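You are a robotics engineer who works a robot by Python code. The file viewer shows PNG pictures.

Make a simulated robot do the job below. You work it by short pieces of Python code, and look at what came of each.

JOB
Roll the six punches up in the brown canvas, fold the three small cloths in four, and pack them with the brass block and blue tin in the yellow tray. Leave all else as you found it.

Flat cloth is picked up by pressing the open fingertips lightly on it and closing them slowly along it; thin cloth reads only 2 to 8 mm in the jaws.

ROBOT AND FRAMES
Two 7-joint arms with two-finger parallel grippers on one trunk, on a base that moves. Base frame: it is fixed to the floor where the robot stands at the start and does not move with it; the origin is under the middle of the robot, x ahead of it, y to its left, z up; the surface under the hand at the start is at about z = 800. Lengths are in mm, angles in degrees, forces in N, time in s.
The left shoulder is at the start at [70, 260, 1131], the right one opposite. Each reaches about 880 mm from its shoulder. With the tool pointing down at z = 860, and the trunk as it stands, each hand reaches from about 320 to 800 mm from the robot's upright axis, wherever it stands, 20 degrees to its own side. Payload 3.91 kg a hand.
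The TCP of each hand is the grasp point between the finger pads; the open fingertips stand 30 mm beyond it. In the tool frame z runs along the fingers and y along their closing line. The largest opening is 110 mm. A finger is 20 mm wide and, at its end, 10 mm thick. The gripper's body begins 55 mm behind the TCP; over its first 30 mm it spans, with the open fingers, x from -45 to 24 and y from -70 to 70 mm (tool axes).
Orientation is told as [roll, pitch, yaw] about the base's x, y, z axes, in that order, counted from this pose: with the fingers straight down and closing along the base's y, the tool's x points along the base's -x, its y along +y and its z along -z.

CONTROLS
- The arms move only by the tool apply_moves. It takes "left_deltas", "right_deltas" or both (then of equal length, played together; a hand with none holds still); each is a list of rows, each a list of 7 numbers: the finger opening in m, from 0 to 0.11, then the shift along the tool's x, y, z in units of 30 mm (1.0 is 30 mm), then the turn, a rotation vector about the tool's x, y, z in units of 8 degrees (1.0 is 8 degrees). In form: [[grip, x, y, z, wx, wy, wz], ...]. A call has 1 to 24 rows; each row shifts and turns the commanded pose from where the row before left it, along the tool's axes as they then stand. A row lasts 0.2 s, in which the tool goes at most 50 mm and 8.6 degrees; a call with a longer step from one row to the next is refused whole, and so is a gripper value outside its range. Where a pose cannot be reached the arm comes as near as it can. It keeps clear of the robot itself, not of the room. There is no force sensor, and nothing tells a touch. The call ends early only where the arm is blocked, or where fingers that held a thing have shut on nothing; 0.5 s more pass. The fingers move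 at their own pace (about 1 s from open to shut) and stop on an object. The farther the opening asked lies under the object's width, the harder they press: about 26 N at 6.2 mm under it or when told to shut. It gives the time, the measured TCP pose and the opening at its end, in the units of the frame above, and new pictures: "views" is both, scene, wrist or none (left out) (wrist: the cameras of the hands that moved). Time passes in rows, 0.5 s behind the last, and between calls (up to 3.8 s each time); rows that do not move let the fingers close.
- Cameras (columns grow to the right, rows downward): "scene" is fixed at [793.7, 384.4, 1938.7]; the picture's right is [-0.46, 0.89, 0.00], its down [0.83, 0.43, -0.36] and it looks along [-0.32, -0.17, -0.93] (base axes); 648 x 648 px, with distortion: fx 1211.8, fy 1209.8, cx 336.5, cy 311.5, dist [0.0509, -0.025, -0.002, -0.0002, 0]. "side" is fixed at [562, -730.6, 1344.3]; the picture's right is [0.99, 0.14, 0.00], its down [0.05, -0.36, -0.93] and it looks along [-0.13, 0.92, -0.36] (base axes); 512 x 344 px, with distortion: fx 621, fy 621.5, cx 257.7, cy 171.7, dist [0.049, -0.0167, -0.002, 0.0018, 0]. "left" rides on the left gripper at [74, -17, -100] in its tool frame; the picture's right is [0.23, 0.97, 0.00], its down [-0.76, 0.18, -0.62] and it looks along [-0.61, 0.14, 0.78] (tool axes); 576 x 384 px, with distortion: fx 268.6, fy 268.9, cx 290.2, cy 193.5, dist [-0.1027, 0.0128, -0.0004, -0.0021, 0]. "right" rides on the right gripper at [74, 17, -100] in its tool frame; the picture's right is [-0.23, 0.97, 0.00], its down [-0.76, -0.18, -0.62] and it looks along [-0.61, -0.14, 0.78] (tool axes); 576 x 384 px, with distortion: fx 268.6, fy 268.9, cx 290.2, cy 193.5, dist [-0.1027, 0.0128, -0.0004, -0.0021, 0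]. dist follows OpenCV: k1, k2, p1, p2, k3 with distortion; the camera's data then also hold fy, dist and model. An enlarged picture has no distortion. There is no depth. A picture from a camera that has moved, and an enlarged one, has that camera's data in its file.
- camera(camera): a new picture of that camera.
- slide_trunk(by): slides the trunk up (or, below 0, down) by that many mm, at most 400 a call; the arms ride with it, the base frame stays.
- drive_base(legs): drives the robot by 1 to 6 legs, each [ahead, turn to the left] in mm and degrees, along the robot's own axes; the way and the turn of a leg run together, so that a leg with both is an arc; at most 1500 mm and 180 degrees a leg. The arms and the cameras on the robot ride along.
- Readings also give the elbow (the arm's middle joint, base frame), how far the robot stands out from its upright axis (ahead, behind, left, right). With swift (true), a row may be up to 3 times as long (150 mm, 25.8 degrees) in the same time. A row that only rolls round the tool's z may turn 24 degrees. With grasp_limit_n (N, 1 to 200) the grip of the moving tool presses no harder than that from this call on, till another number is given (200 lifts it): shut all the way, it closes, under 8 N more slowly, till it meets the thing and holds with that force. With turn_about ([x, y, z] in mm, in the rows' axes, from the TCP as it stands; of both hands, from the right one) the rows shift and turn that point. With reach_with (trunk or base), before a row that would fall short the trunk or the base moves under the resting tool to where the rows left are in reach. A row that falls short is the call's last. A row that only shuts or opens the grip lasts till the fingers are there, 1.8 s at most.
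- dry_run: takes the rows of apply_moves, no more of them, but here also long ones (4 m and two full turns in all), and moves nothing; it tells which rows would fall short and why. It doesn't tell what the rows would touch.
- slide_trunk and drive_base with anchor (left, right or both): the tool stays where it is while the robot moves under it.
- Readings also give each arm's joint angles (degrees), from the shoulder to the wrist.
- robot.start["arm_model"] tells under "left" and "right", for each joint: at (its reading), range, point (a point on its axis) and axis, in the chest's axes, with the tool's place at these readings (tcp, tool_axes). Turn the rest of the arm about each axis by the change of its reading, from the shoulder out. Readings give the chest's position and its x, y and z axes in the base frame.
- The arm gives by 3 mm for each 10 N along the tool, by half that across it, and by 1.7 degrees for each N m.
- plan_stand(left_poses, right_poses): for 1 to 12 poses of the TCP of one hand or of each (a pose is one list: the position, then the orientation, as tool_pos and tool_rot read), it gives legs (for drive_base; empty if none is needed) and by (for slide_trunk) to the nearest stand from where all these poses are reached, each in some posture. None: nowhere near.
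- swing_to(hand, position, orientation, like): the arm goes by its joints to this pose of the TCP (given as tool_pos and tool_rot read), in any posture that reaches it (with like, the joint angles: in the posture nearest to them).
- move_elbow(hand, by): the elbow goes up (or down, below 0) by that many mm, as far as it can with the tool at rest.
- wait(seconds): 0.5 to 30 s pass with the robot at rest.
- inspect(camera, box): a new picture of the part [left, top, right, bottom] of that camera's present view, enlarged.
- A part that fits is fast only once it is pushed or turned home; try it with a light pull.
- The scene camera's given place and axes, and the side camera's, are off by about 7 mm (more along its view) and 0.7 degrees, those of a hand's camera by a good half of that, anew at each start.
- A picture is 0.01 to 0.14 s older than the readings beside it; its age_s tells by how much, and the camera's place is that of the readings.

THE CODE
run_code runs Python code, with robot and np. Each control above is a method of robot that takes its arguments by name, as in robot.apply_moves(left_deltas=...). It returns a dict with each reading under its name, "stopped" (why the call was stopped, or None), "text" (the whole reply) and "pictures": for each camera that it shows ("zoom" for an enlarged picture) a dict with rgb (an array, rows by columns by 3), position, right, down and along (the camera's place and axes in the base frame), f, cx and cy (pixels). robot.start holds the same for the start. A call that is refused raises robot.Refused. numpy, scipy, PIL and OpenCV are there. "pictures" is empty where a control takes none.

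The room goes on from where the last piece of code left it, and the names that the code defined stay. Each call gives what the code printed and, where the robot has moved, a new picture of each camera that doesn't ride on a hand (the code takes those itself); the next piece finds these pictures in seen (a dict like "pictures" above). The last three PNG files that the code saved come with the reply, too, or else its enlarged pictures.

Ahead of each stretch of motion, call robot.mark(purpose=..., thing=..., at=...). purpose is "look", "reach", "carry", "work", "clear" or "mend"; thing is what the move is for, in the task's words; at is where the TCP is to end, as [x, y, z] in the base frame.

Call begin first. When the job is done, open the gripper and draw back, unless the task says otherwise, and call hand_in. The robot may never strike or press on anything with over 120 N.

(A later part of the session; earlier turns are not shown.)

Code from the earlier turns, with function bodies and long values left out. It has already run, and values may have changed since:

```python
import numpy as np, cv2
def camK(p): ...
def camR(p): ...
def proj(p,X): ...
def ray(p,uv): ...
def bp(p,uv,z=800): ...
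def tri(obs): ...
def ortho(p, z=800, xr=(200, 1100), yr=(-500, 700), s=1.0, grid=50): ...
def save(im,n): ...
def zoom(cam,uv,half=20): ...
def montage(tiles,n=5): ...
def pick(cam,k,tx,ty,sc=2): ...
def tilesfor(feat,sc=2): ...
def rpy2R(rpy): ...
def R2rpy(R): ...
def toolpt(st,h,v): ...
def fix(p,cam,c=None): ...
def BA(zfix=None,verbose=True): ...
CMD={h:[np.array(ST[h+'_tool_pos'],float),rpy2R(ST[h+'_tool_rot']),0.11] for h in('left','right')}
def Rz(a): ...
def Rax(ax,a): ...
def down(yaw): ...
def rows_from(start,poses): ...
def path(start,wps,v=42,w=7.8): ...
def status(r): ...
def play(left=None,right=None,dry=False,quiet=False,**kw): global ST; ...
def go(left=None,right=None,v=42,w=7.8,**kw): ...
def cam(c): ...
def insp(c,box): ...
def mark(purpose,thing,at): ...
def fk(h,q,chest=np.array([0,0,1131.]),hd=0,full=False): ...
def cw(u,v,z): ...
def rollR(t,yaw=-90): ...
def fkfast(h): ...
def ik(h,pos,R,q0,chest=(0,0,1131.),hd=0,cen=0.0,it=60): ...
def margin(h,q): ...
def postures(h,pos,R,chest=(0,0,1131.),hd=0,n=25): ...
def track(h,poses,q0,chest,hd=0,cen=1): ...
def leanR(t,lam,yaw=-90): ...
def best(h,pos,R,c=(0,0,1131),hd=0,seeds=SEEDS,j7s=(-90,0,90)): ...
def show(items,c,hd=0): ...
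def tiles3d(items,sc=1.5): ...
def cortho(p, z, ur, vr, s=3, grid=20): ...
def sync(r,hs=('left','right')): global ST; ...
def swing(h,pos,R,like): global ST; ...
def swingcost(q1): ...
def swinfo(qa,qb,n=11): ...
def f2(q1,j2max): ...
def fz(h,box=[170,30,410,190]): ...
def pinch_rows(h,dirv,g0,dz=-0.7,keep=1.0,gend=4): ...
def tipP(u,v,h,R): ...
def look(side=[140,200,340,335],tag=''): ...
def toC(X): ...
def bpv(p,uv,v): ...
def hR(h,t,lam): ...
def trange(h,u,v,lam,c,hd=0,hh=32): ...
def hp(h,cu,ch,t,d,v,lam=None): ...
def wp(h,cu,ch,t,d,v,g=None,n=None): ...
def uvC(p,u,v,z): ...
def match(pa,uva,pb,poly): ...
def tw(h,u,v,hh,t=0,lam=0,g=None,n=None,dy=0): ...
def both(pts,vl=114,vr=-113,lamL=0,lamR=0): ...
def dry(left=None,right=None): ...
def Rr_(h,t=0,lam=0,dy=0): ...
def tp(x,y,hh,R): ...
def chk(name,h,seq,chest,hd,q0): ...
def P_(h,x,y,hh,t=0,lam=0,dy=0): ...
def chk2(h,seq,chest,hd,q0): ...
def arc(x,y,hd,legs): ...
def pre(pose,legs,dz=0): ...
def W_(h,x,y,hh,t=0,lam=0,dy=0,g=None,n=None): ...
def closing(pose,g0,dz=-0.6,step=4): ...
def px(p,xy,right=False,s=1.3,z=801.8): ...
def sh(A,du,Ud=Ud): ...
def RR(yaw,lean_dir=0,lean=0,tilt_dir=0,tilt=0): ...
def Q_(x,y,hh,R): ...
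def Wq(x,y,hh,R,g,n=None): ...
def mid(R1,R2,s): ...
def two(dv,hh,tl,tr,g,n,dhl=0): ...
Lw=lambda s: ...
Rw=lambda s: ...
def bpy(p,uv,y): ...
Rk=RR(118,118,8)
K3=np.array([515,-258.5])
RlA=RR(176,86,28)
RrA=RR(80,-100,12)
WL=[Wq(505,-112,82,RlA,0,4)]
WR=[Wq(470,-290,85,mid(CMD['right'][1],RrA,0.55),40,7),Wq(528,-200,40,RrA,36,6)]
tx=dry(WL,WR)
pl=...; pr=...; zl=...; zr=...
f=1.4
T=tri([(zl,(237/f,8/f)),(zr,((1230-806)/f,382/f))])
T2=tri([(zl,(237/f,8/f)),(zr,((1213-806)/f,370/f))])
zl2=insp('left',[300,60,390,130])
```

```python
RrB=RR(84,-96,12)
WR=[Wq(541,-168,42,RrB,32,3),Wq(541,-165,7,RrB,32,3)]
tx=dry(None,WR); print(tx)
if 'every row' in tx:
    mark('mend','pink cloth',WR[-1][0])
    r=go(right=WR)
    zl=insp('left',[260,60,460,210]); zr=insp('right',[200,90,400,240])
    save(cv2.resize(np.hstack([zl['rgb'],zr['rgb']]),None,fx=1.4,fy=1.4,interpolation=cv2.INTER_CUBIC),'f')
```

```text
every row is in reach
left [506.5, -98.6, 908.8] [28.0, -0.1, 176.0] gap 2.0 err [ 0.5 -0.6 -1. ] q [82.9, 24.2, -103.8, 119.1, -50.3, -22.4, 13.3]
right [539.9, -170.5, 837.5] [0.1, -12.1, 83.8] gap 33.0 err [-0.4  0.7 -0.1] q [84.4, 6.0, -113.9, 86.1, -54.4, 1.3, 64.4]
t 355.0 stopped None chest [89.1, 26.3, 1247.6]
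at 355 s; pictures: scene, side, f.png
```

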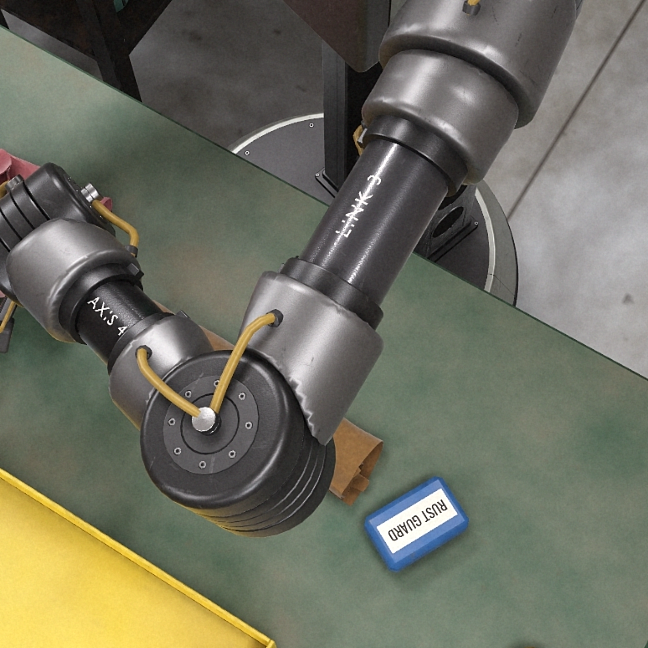

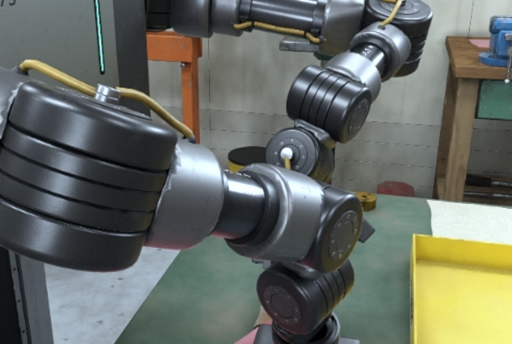

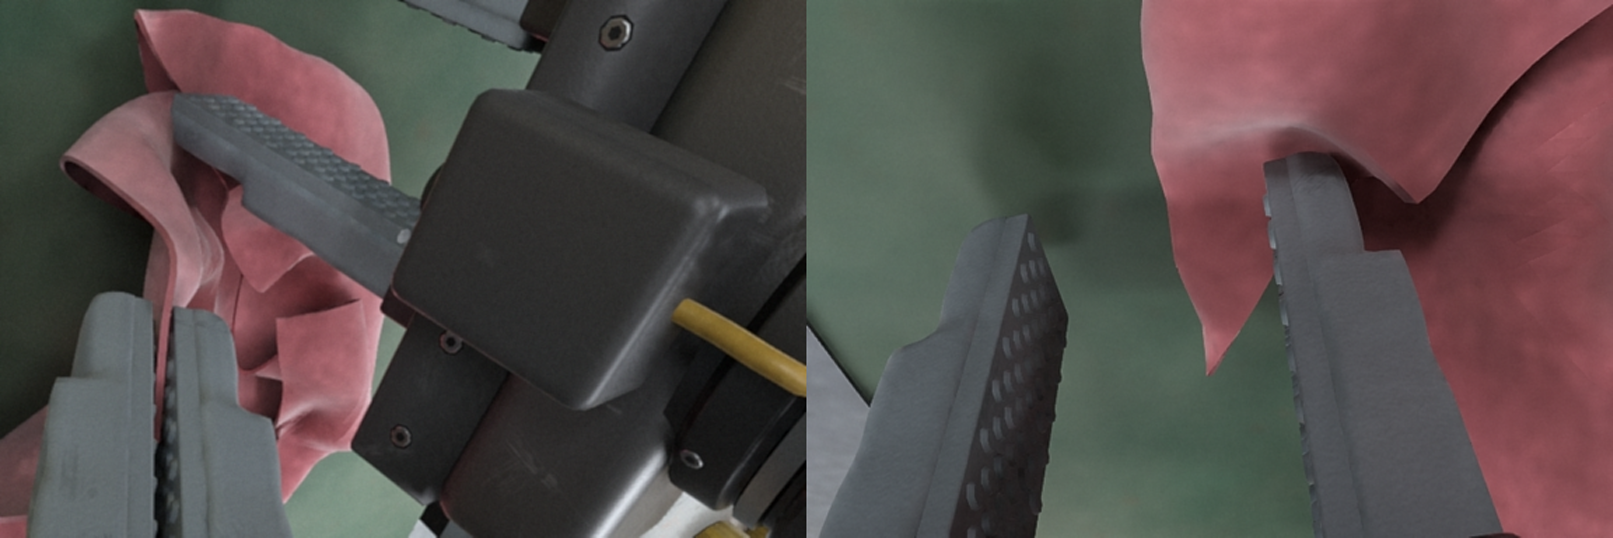

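```python
ud=np.array([np.cos(np.radians(-6)),np.sin(np.radians(-6)),0])
mark('mend','pink cloth',CMD['right'][0]-ud*14)
r=play(None,pinch_rows('right',-ud,32,dz=0))
if r['right_finger_gap']>1.2:
    WL=[Wq(515,-105,140,RR(176,86,18),0,4),Wq(530,-98,265,RR(176,86,5),0,6)]
    WR=[Wq(523,-215,90,RR(84,-96,12),0,4),Wq(518,-258,265,RR(86,-94,5),0,6)]
    tx=dry(WL,WR); print(tx)
    if 'every row' in tx:
        mark('mend','pink cloth',WR[-1][0])
        r=go(left=WL,right=WR)
pl=cam('left'); pr=cam('right')
save(cv2.resize(np.hstack([pl['rgb'],pr['rgb']]),None,fx=1.3,fy=1.3,interpolation=cv2.INTER_CUBIC),'lr')
```

```text
left [506.4, -98.5, 908.9] [28.0, -0.1, 176.0] gap 2.0 err [ 0.4 -0.5 -0.9] q [82.9, 24.2, -103.8, 119.1, -50.3, -22.4, 13.3]
right [527.1, -169.6, 837.5] [0.1, -12.1, 83.7] gap 0.0 err [ 0.7  0.1 -0.1] q [84.2, 7.2, -113.5, 89.4, -54.6, -0.5, 66.0]
t 357.0 stopped None chest [89.0, 26.4, 1247.6]
at 357 s; pictures: scene, side, lr.png
```

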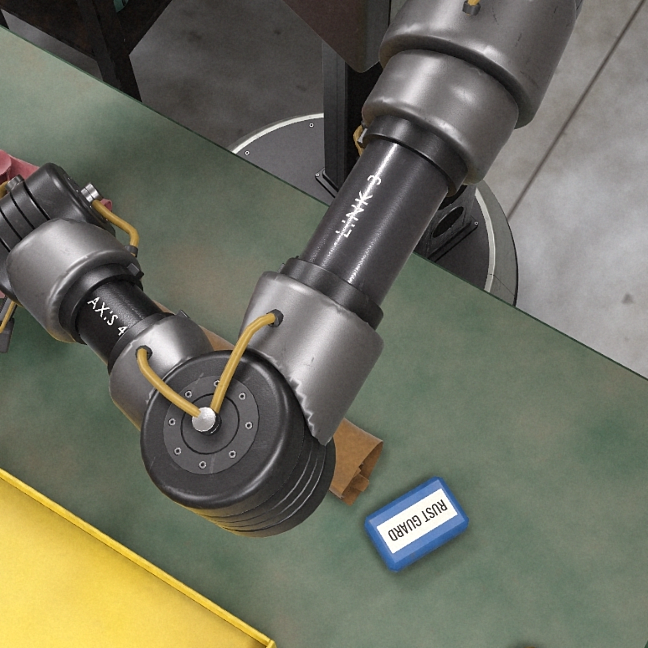

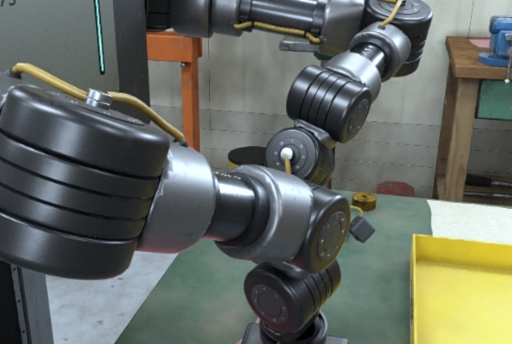

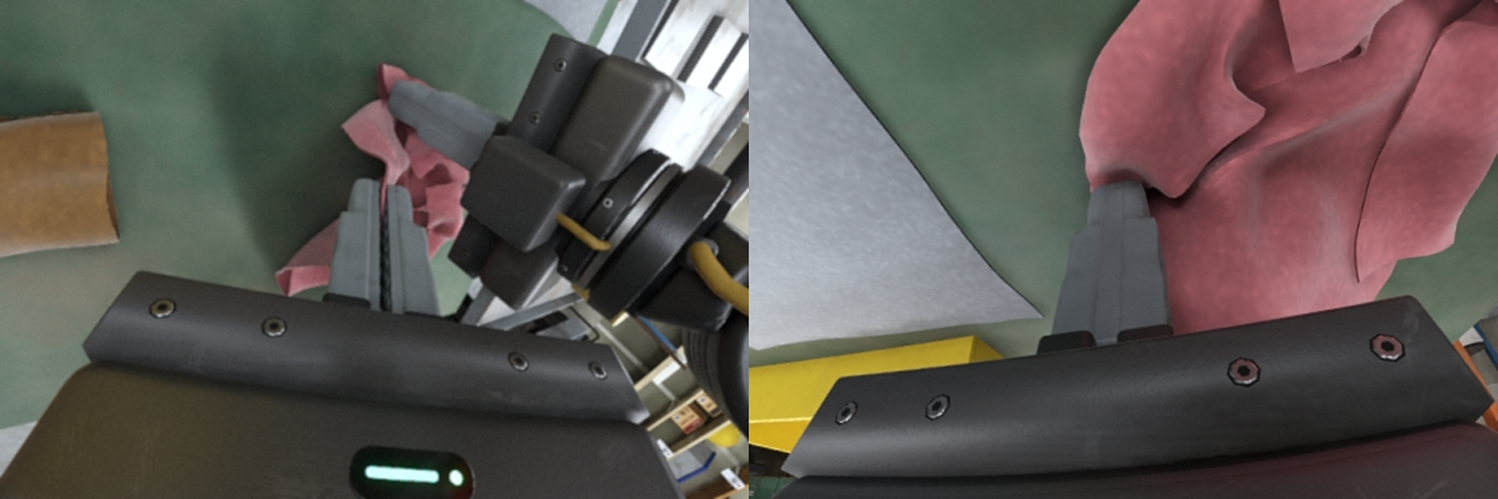

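```python
mark('mend','pink cloth',Wq(542,-165,7,RrB,36)[0])
r=go(right=[Wq(542,-165,7.5,RrB,36,3)])
zl=insp('left',[250,30,400,140]); zr=insp('right',[200,90,400,240])
save(cv2.resize(zl['rgb'],None,fx=1.6,fy=1.6,interpolation=cv2.INTER_CUBIC),'f')
save(cv2.resize(zr['rgb'],None,fx=1.6,fy=1.6,interpolation=cv2.INTER_CUBIC),'s')
```

```text
left [506.4, -98.5, 908.9] [28.0, -0.1, 176.0] gap 2.0 err [ 0.4 -0.5 -0.9] q [82.9, 24.2, -103.8, 119.1, -50.3, -22.4, 13.3]
right [541.4, -170.8, 838.3] [0.2, -12.1, 84.2] gap 36.0 err [0.1 0.4 0.2] q [84.4, 6.0, -113.6, 85.6, -54.7, 1.8, 63.6]
t 358.0 stopped None chest [89.1, 26.5, 1247.6]
at 358 s; pictures: scene, side, f.png, s.png
```

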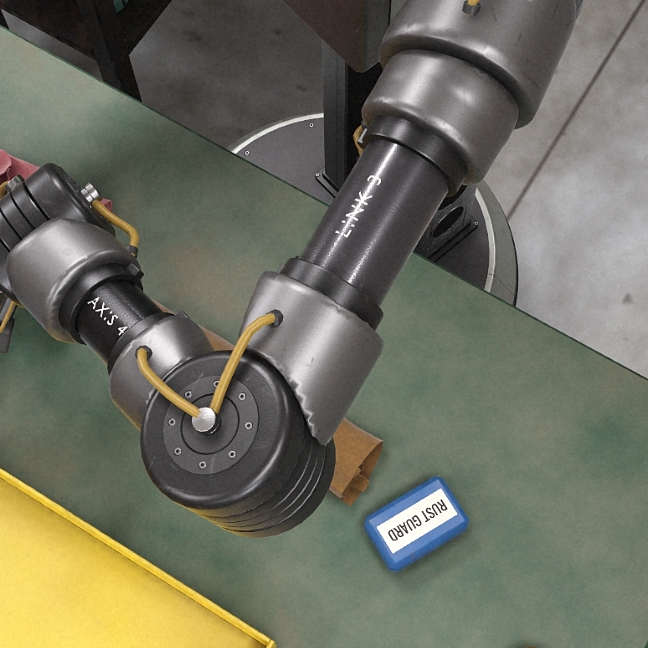

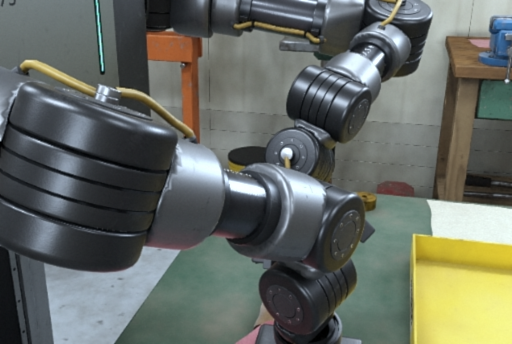

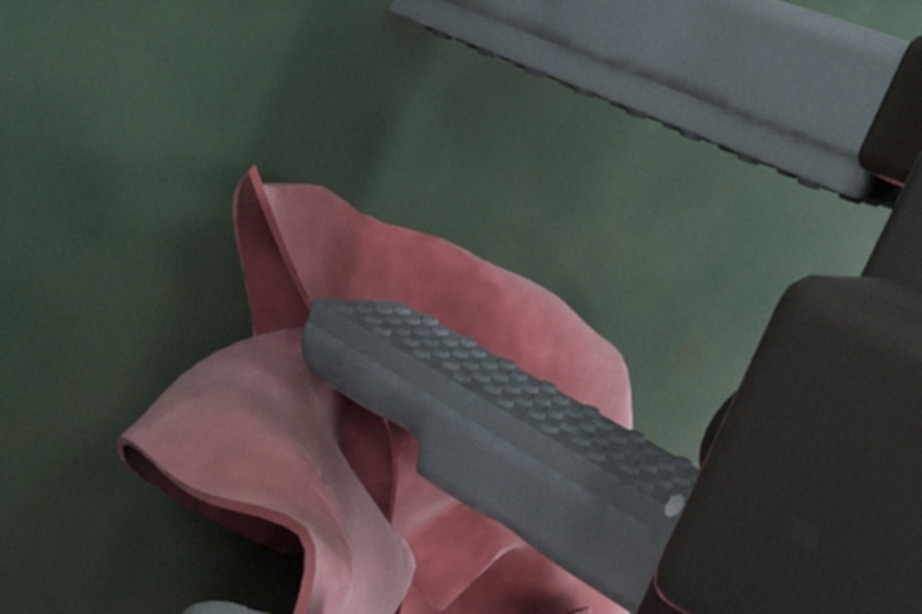

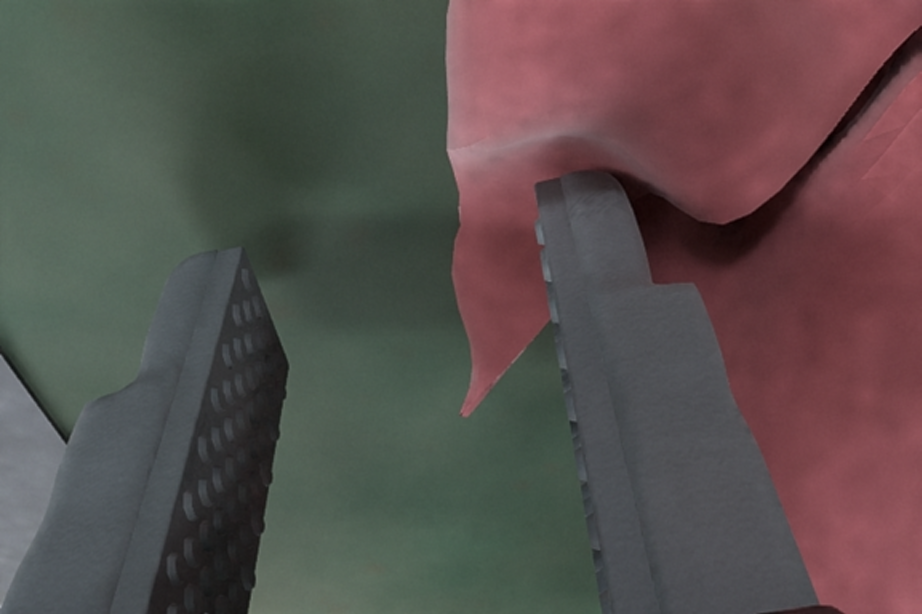

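```python
RrC=RR(86,-94,50)
WR=[Wq(543,-172,40,RrB,40,2),Wq(525,-260,110,mid(RrB,RrC,0.5),55,4),Wq(505,-275,150,RrC,60,4)]
WL=[Wq(505,-112,82,RlA,0,2),Wq(502,-115,220,RR(176,86,20),0,5),Wq(500,-120,385,RR(176,86,15),0,6)]
tx=dry(WL,WR); print(tx)
if 'every row' in tx:
    mark('mend','pink cloth',WL[-1][0])
    r=go(left=WL,right=WR)
    pl=cam('left'); pr=cam('right')
    save(cv2.resize(np.hstack([pl['rgb'],pr['rgb']]),None,fx=1.3,fy=1.3,interpolation=cv2.INTER_CUBIC),'lr')
    zs=insp('side',[130,90,400,344]); save(cv2.resize(zs['rgb'],None,fx=2,fy=2,interpolation=cv2.INTER_CUBIC),'s')
```

```text
every row is in reach
left [501.8, -112.5, 1214.1] [15.0, -0.1, 176.1] gap 2.0 err [ 1.3 -0.2 -1.2] q [125.9, 15.6, -92.1, 112.4, -68.0, 27.3, 34.1]
right [502.9, -298.3, 970.9] [0.3, -50.0, 85.8] gap 59.2 err [-0.5 -0.4  0.3] q [86.2, 41.2, -102.5, 94.9, -42.3, 35.2, 45.3]
t 361.8 stopped None chest [89.3, 26.3, 1246.4]
at 363 s; pictures: scene, side, lr.png, s.png
```

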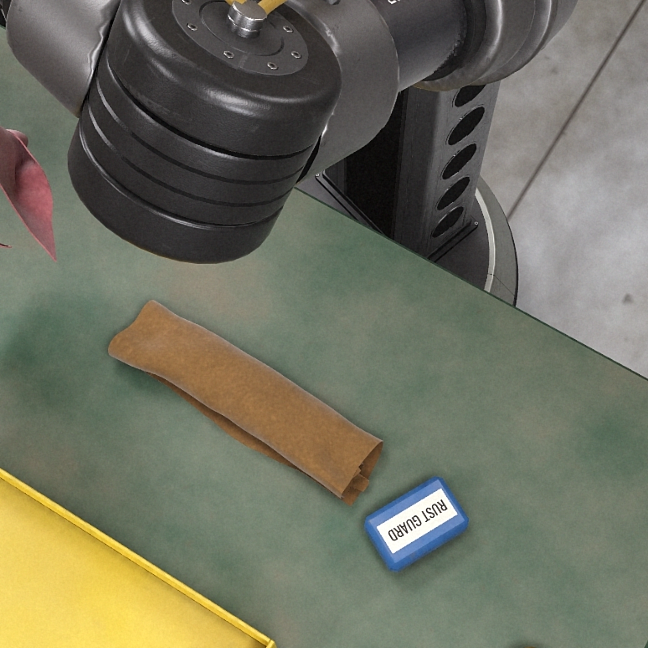

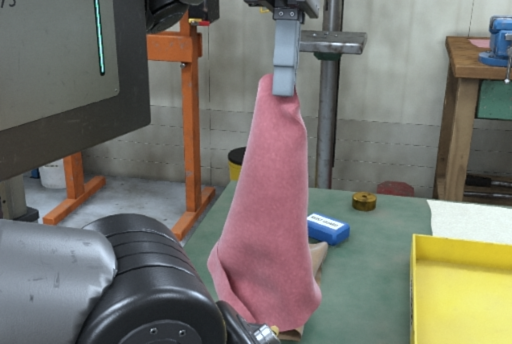

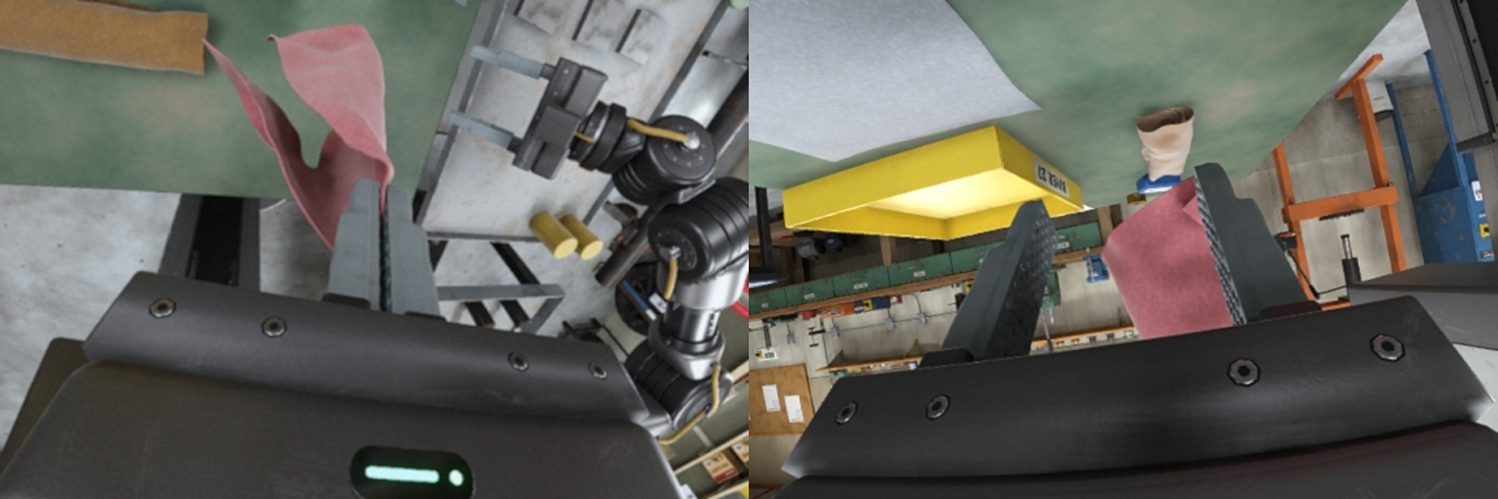

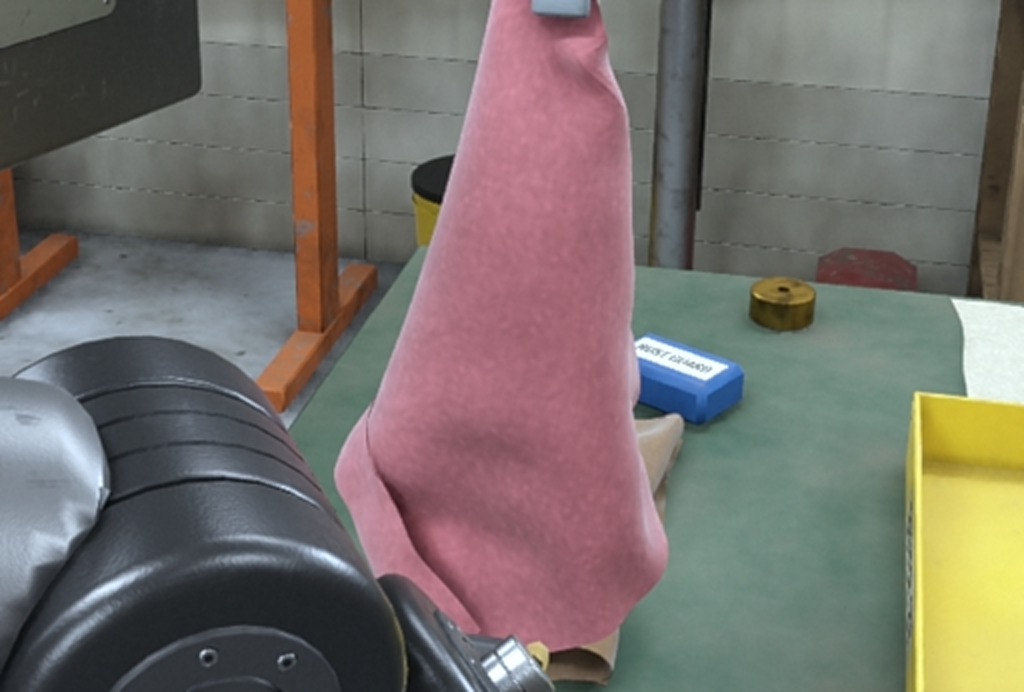

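```python
pc=cam('scene')
zl=insp('left',[140,0,330,200]); zr=insp('right',[250,110,400,270]); zc=insp('scene',[0,110,160,270])
save(cv2.resize(zl['rgb'],None,fx=1.7,fy=1.7,interpolation=cv2.INTER_CUBIC),'f')
save(cv2.resize(zr['rgb'],None,fx=1.7,fy=1.7,interpolation=cv2.INTER_CUBIC),'s')
save(zc['rgb'],'o')
print(tri([(pl,(203/1.3,39/1.3)),(pc,(56,261))])); print(tri([(pl,(267/1.3,39/1.3)),(pc,(10,246))]))
```

```text
(array([520.49802288, -25.54339679, 998.49027196]), [np.float64(6.0), np.float64(6.0)])
(array([522.8904943 , -72.60150089, 988.24352905]), [np.float64(5.8), np.float64(5.8)])
at 368 s; pictures: f.png, s.png, o.png
```

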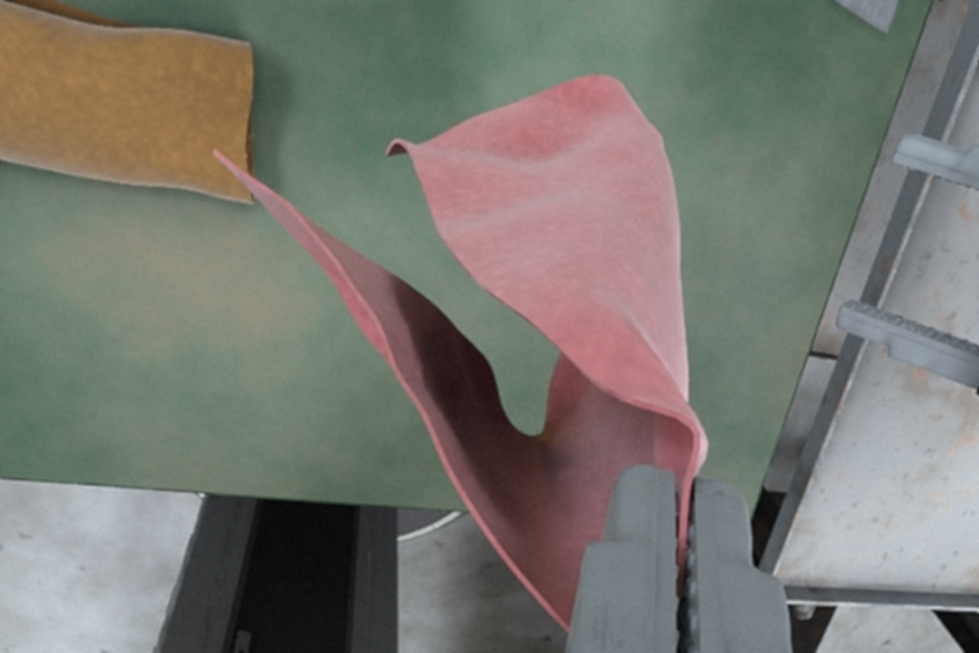

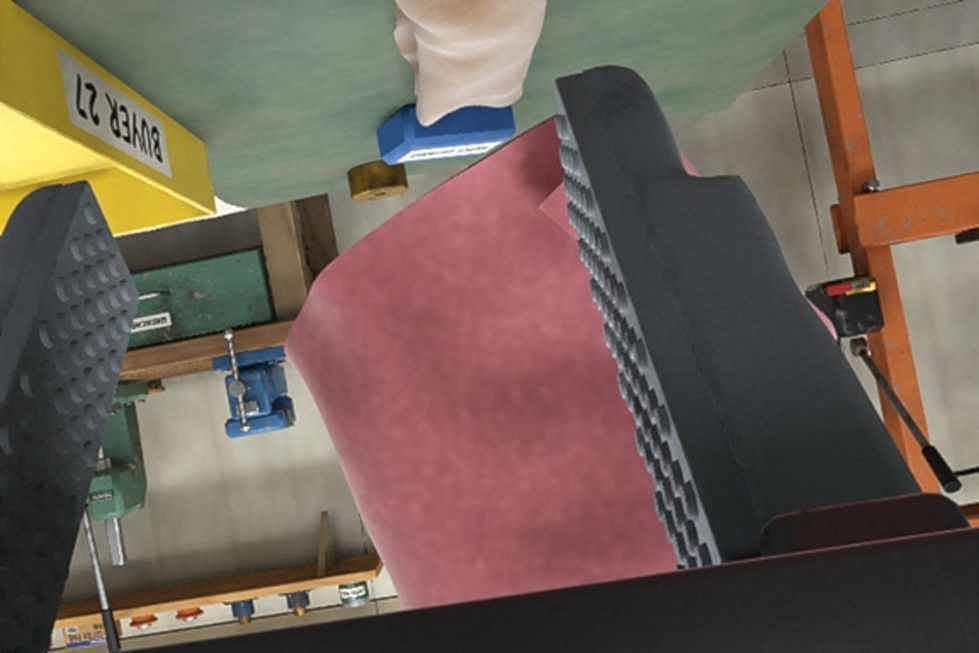

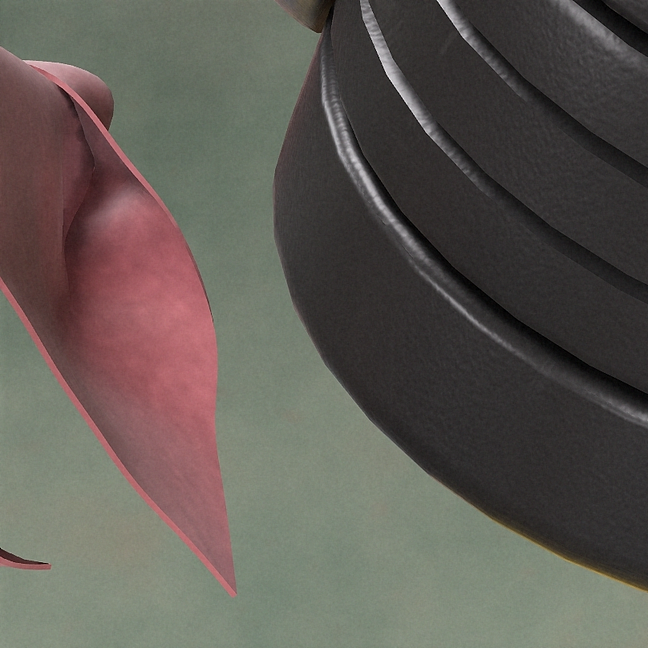

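```python
WL=[Wq(500,-112,385,RR(106,86,15),0,9),Wq(500,-105,385,RR(36,86,15),0,10)]
tx=dry(WL,None); print(tx)
if 'every row' in tx:
    mark('mend','pink cloth',WL[-1][0])
    r=go(left=WL)
    r=robot.wait(seconds=2)
    pl=cam('left'); pr=cam('right'); ps=cam('side')
    save(cv2.resize(np.hstack([pl['rgb'],pr['rgb']]),None,fx=1.3,fy=1.3,interpolation=cv2.INTER_CUBIC),'lr')
    zs=insp('side',[170,150,400,344]); save(cv2.resize(zs['rgb'],None,fx=2,fy=2,interpolation=cv2.INTER_CUBIC),'s')
```

```text
every row is in reach
left [501.3, -97.3, 1214.7] [-11.4, 9.6, 35.1] gap 2.0 err [ 0.8 -0.  -0.6] q [133.0, 17.2, -101.9, 115.5, -57.3, 29.7, -103.7]
right [502.5, -298.0, 971.1] [0.2, -50.0, 85.8] gap 59.2 err [-0.9 -0.1  0.5] q [86.2, 41.2, -102.5, 94.9, -42.3, 35.2, 45.3]
t 371.9 stopped None chest [88.7, 26.5, 1245.9]
at 374 s; pictures: scene, side, lr.png, s.png
```

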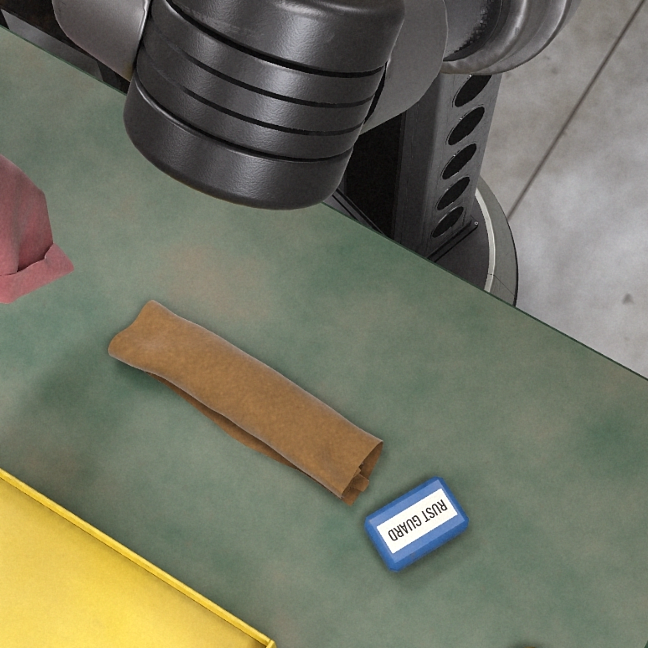

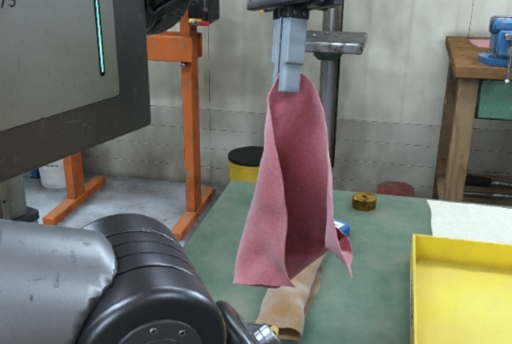

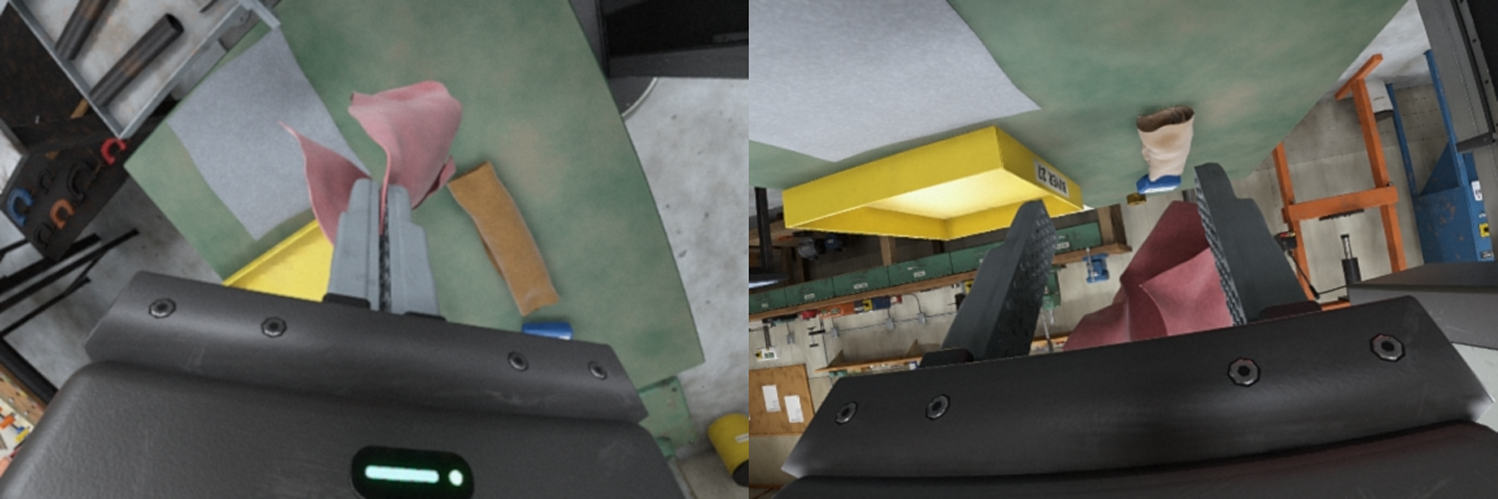

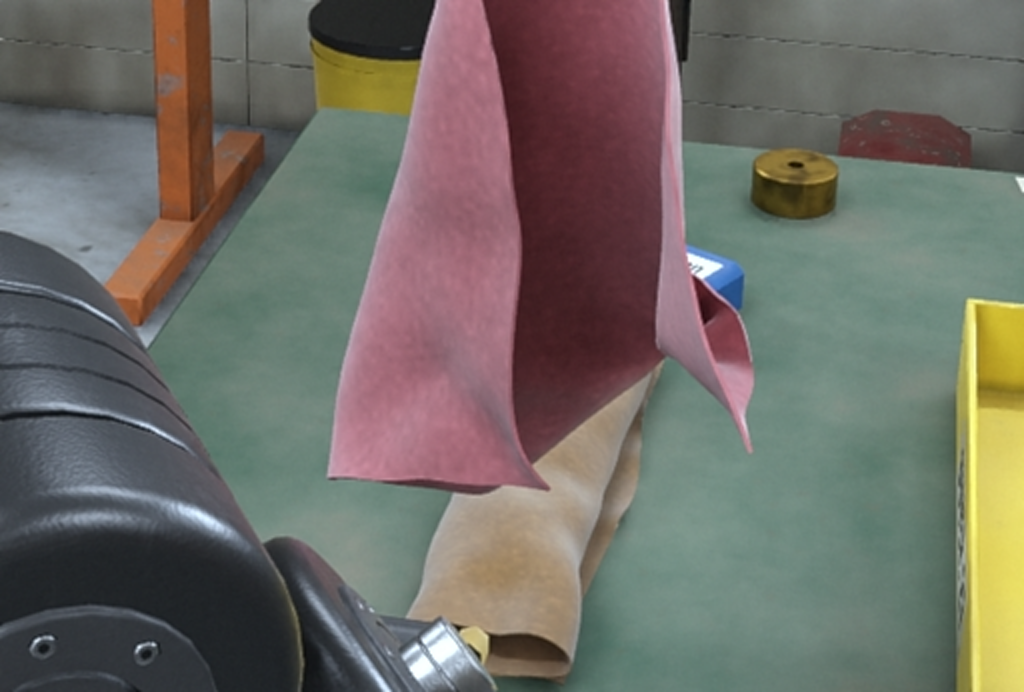

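```python
zl=insp('left',[190,40,370,170]); zs=insp('side',[170,150,400,344])
save(cv2.resize(zl['rgb'],None,fx=2,fy=2,interpolation=cv2.INTER_CUBIC),'f')
save(cv2.resize(zs['rgb'],None,fx=2,fy=2,interpolation=cv2.INTER_CUBIC),'s')
print('K2',tri([(pl,(280/1.3,122/1.3)),(zs,(375,225))]))
print('K4',tri([(pl,(353/1.3,92/1.3)),(zs,(274,244)),(pr,(1140/1.3-576,286/1.3))]))
print('K2 edge',tri([(pl,(303/1.3,140/1.3)),(zs,(329,174))]))
```

```text
K2 (array([ 578.88888772, -189.82276688, 1024.97031858]), [np.float64(1.6), np.float64(1.6)])
K4 (array([ 520.60845814, -169.45467435,  994.29981589]), [np.float64(5.3), np.float64(3.1), np.float64(2.4)])
K2 edge (array([ 558.39873518, -163.65379094, 1043.64413991]), [np.float64(5.6), np.float64(5.6)])
at 374 s; pictures: f.png, s.png
```

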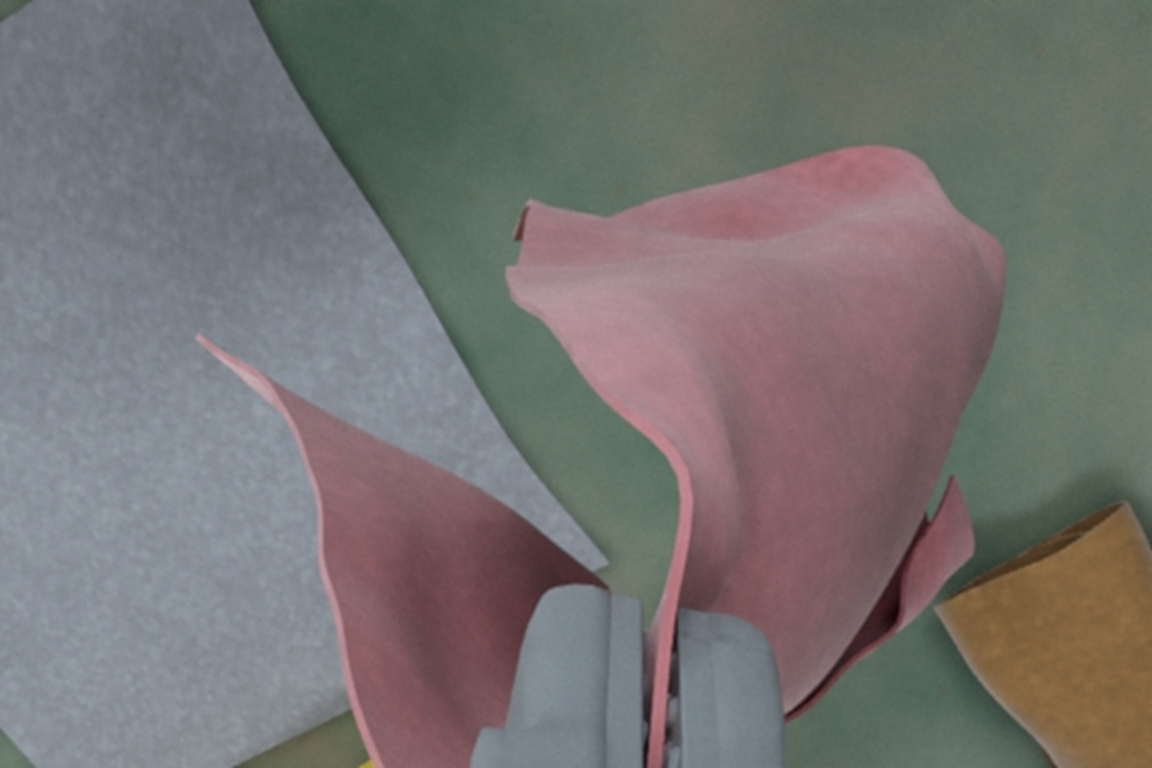

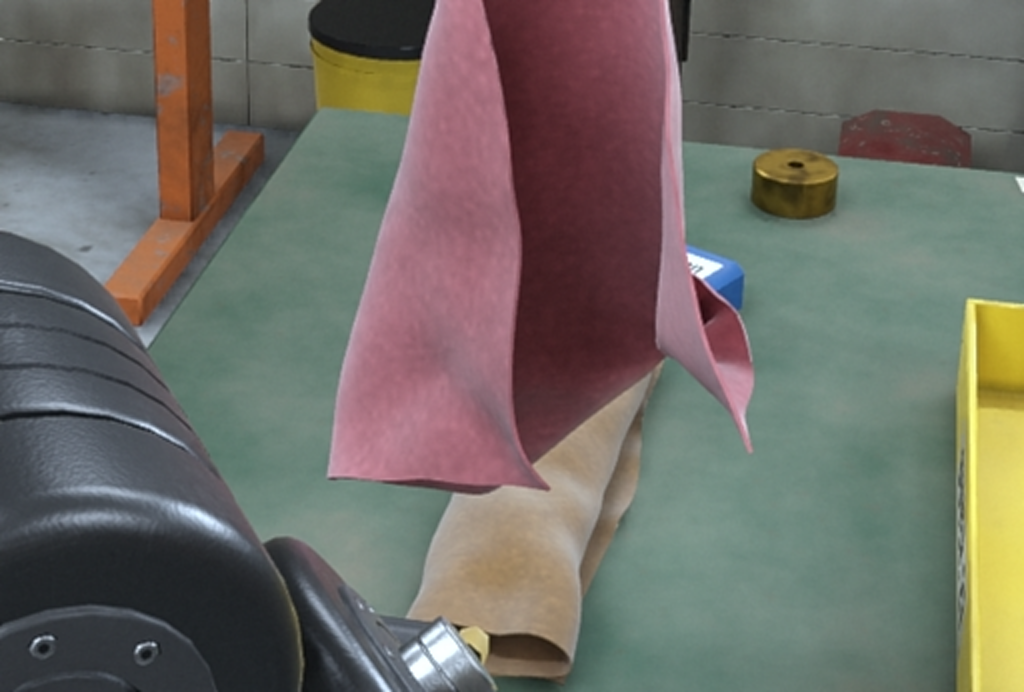

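```python
RrD=RR(100,-80,52); dd=RrD[:,2]
Qk=np.array([573,-176,1034.])
tipk=Qk+17*dd
def Wt(tip,R,g,n=None):
    p=np.array(tip)-R[:,2]*30
    return (p,R,g/1000) if n is None else (p,R,g/1000,n)
WR=[Wt(tipk-55*dd,RrD,46,5),Wt(tipk,RrD,46,4)]
tx=dry(None,WR); print(tx)
if 'every row' in tx:
    mark('mend','pink cloth',WR[-1][0])
    r=go(right=WR)
    pl=cam('left'); pr=cam('right')
    save(cv2.resize(np.hstack([pl['rgb'],pr['rgb']]),None,fx=1.3,fy=1.3,interpolation=cv2.INTER_CUBIC),'lr')
    zl=insp('left',[150,20,330,150]); zr=insp('right',[200,100,400,260])
    save(cv2.resize(zl['rgb'],None,fx=1.6,fy=1.6,interpolation=cv2.INTER_CUBIC),'f')
    save(cv2.resize(zr['rgb'],None,fx=1.6,fy=1.6,interpolation=cv2.INTER_CUBIC),'s')
```

```text
every row is in reach
left [501.8, -97.8, 1214.5] [-11.3, 9.7, 35.2] gap 2.0 err [ 1.3 -0.5 -0.8] q [132.9, 17.2, -101.9, 115.6, -57.3, 29.5, -103.5]
right [574.9, -186.1, 1042.6] [-0.1, -51.8, 100.2] gap 46.2 err [ 0.1 -0.   0.6] q [93.2, 19.3, -101.8, 78.8, -46.7, 48.4, 44.2]
t 377.1 stopped None chest [89.0, 26.3, 1247.1]
at 377 s; pictures: scene, side, lr.png, f.png, s.png
```

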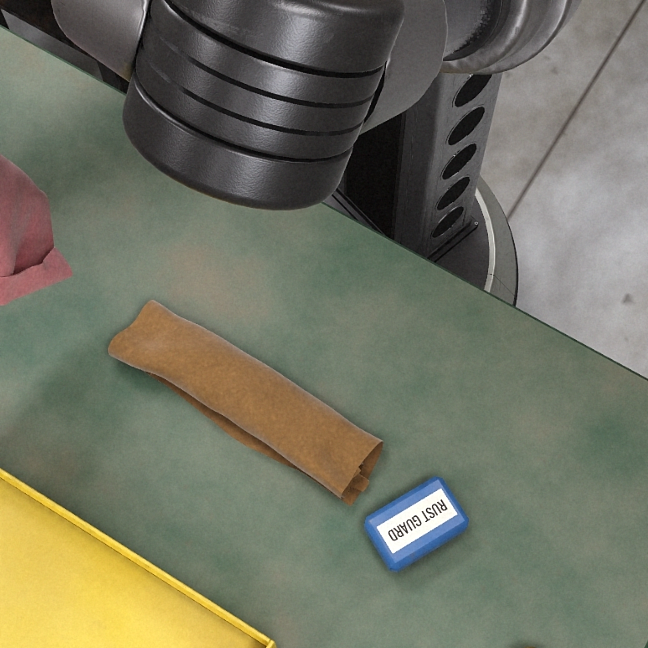

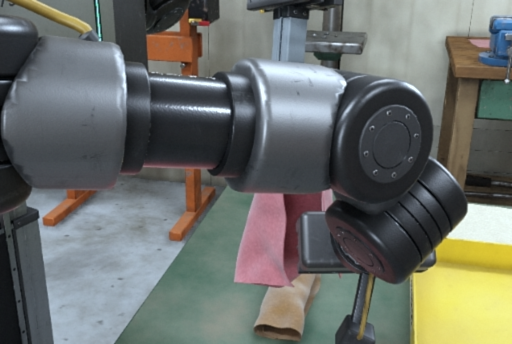

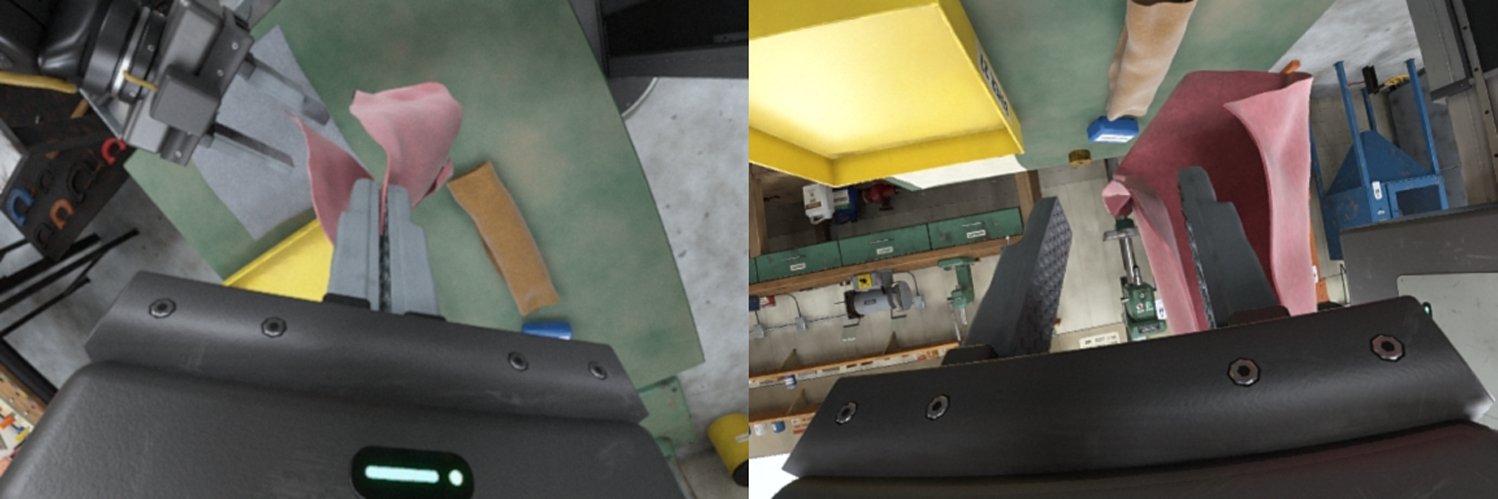

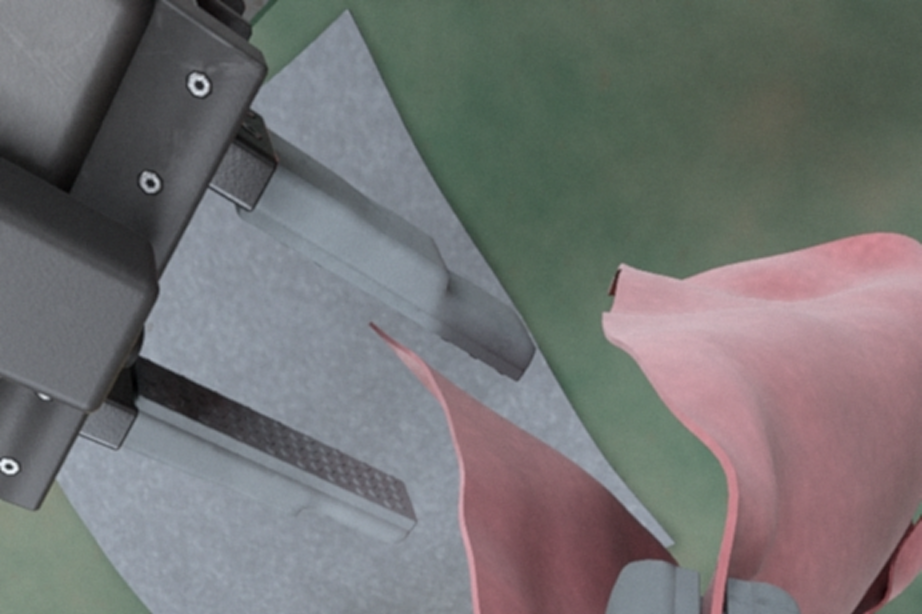

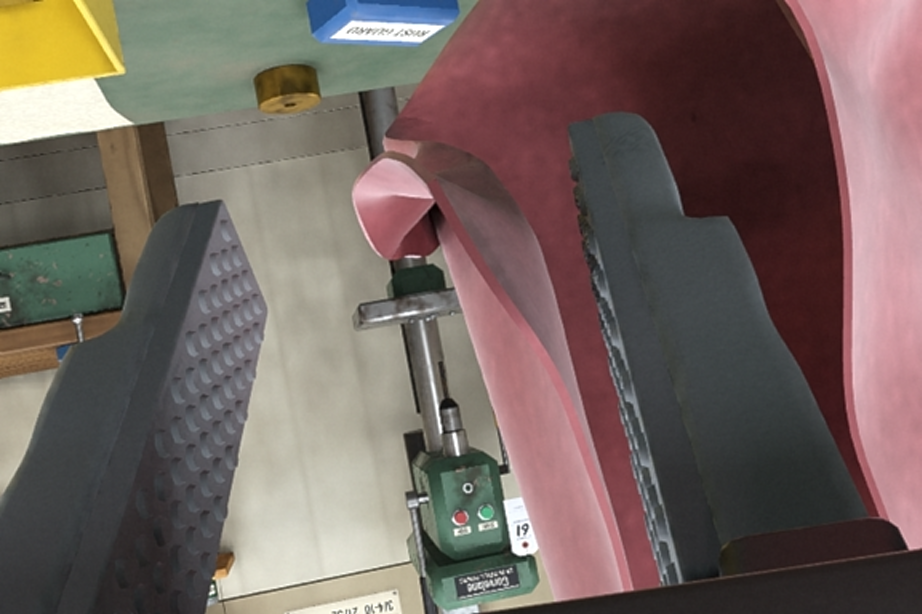

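```python
p,R,_=CMD['right']
mark('mend','pink cloth',p)
r=play(None,[[p+[-3,0,0],R,0]])
zl=insp('left',[150,20,330,150]); zr=insp('right',[200,100,400,260])
save(cv2.resize(zl['rgb'],None,fx=1.6,fy=1.6,interpolation=cv2.INTER_CUBIC),'f')
save(cv2.resize(zr['rgb'],None,fx=1.6,fy=1.6,interpolation=cv2.INTER_CUBIC),'s')
```

```text
left [501.8, -97.6, 1214.5] [-11.4, 9.7, 35.2] gap 2.0 err [ 1.3 -0.3 -0.8] q [132.9, 17.2, -101.9, 115.6, -57.3, 29.5, -103.5]
right [571.5, -186.0, 1042.3] [-0.1, -51.8, 100.1] gap 2.0 err [-0.3  0.1  0.3] q [93.1, 19.9, -101.4, 79.8, -46.7, 47.8, 44.5]
t 378.3 stopped None chest [89.1, 26.5, 1247.1]
at 379 s; pictures: scene, side, f.png, s.png
```

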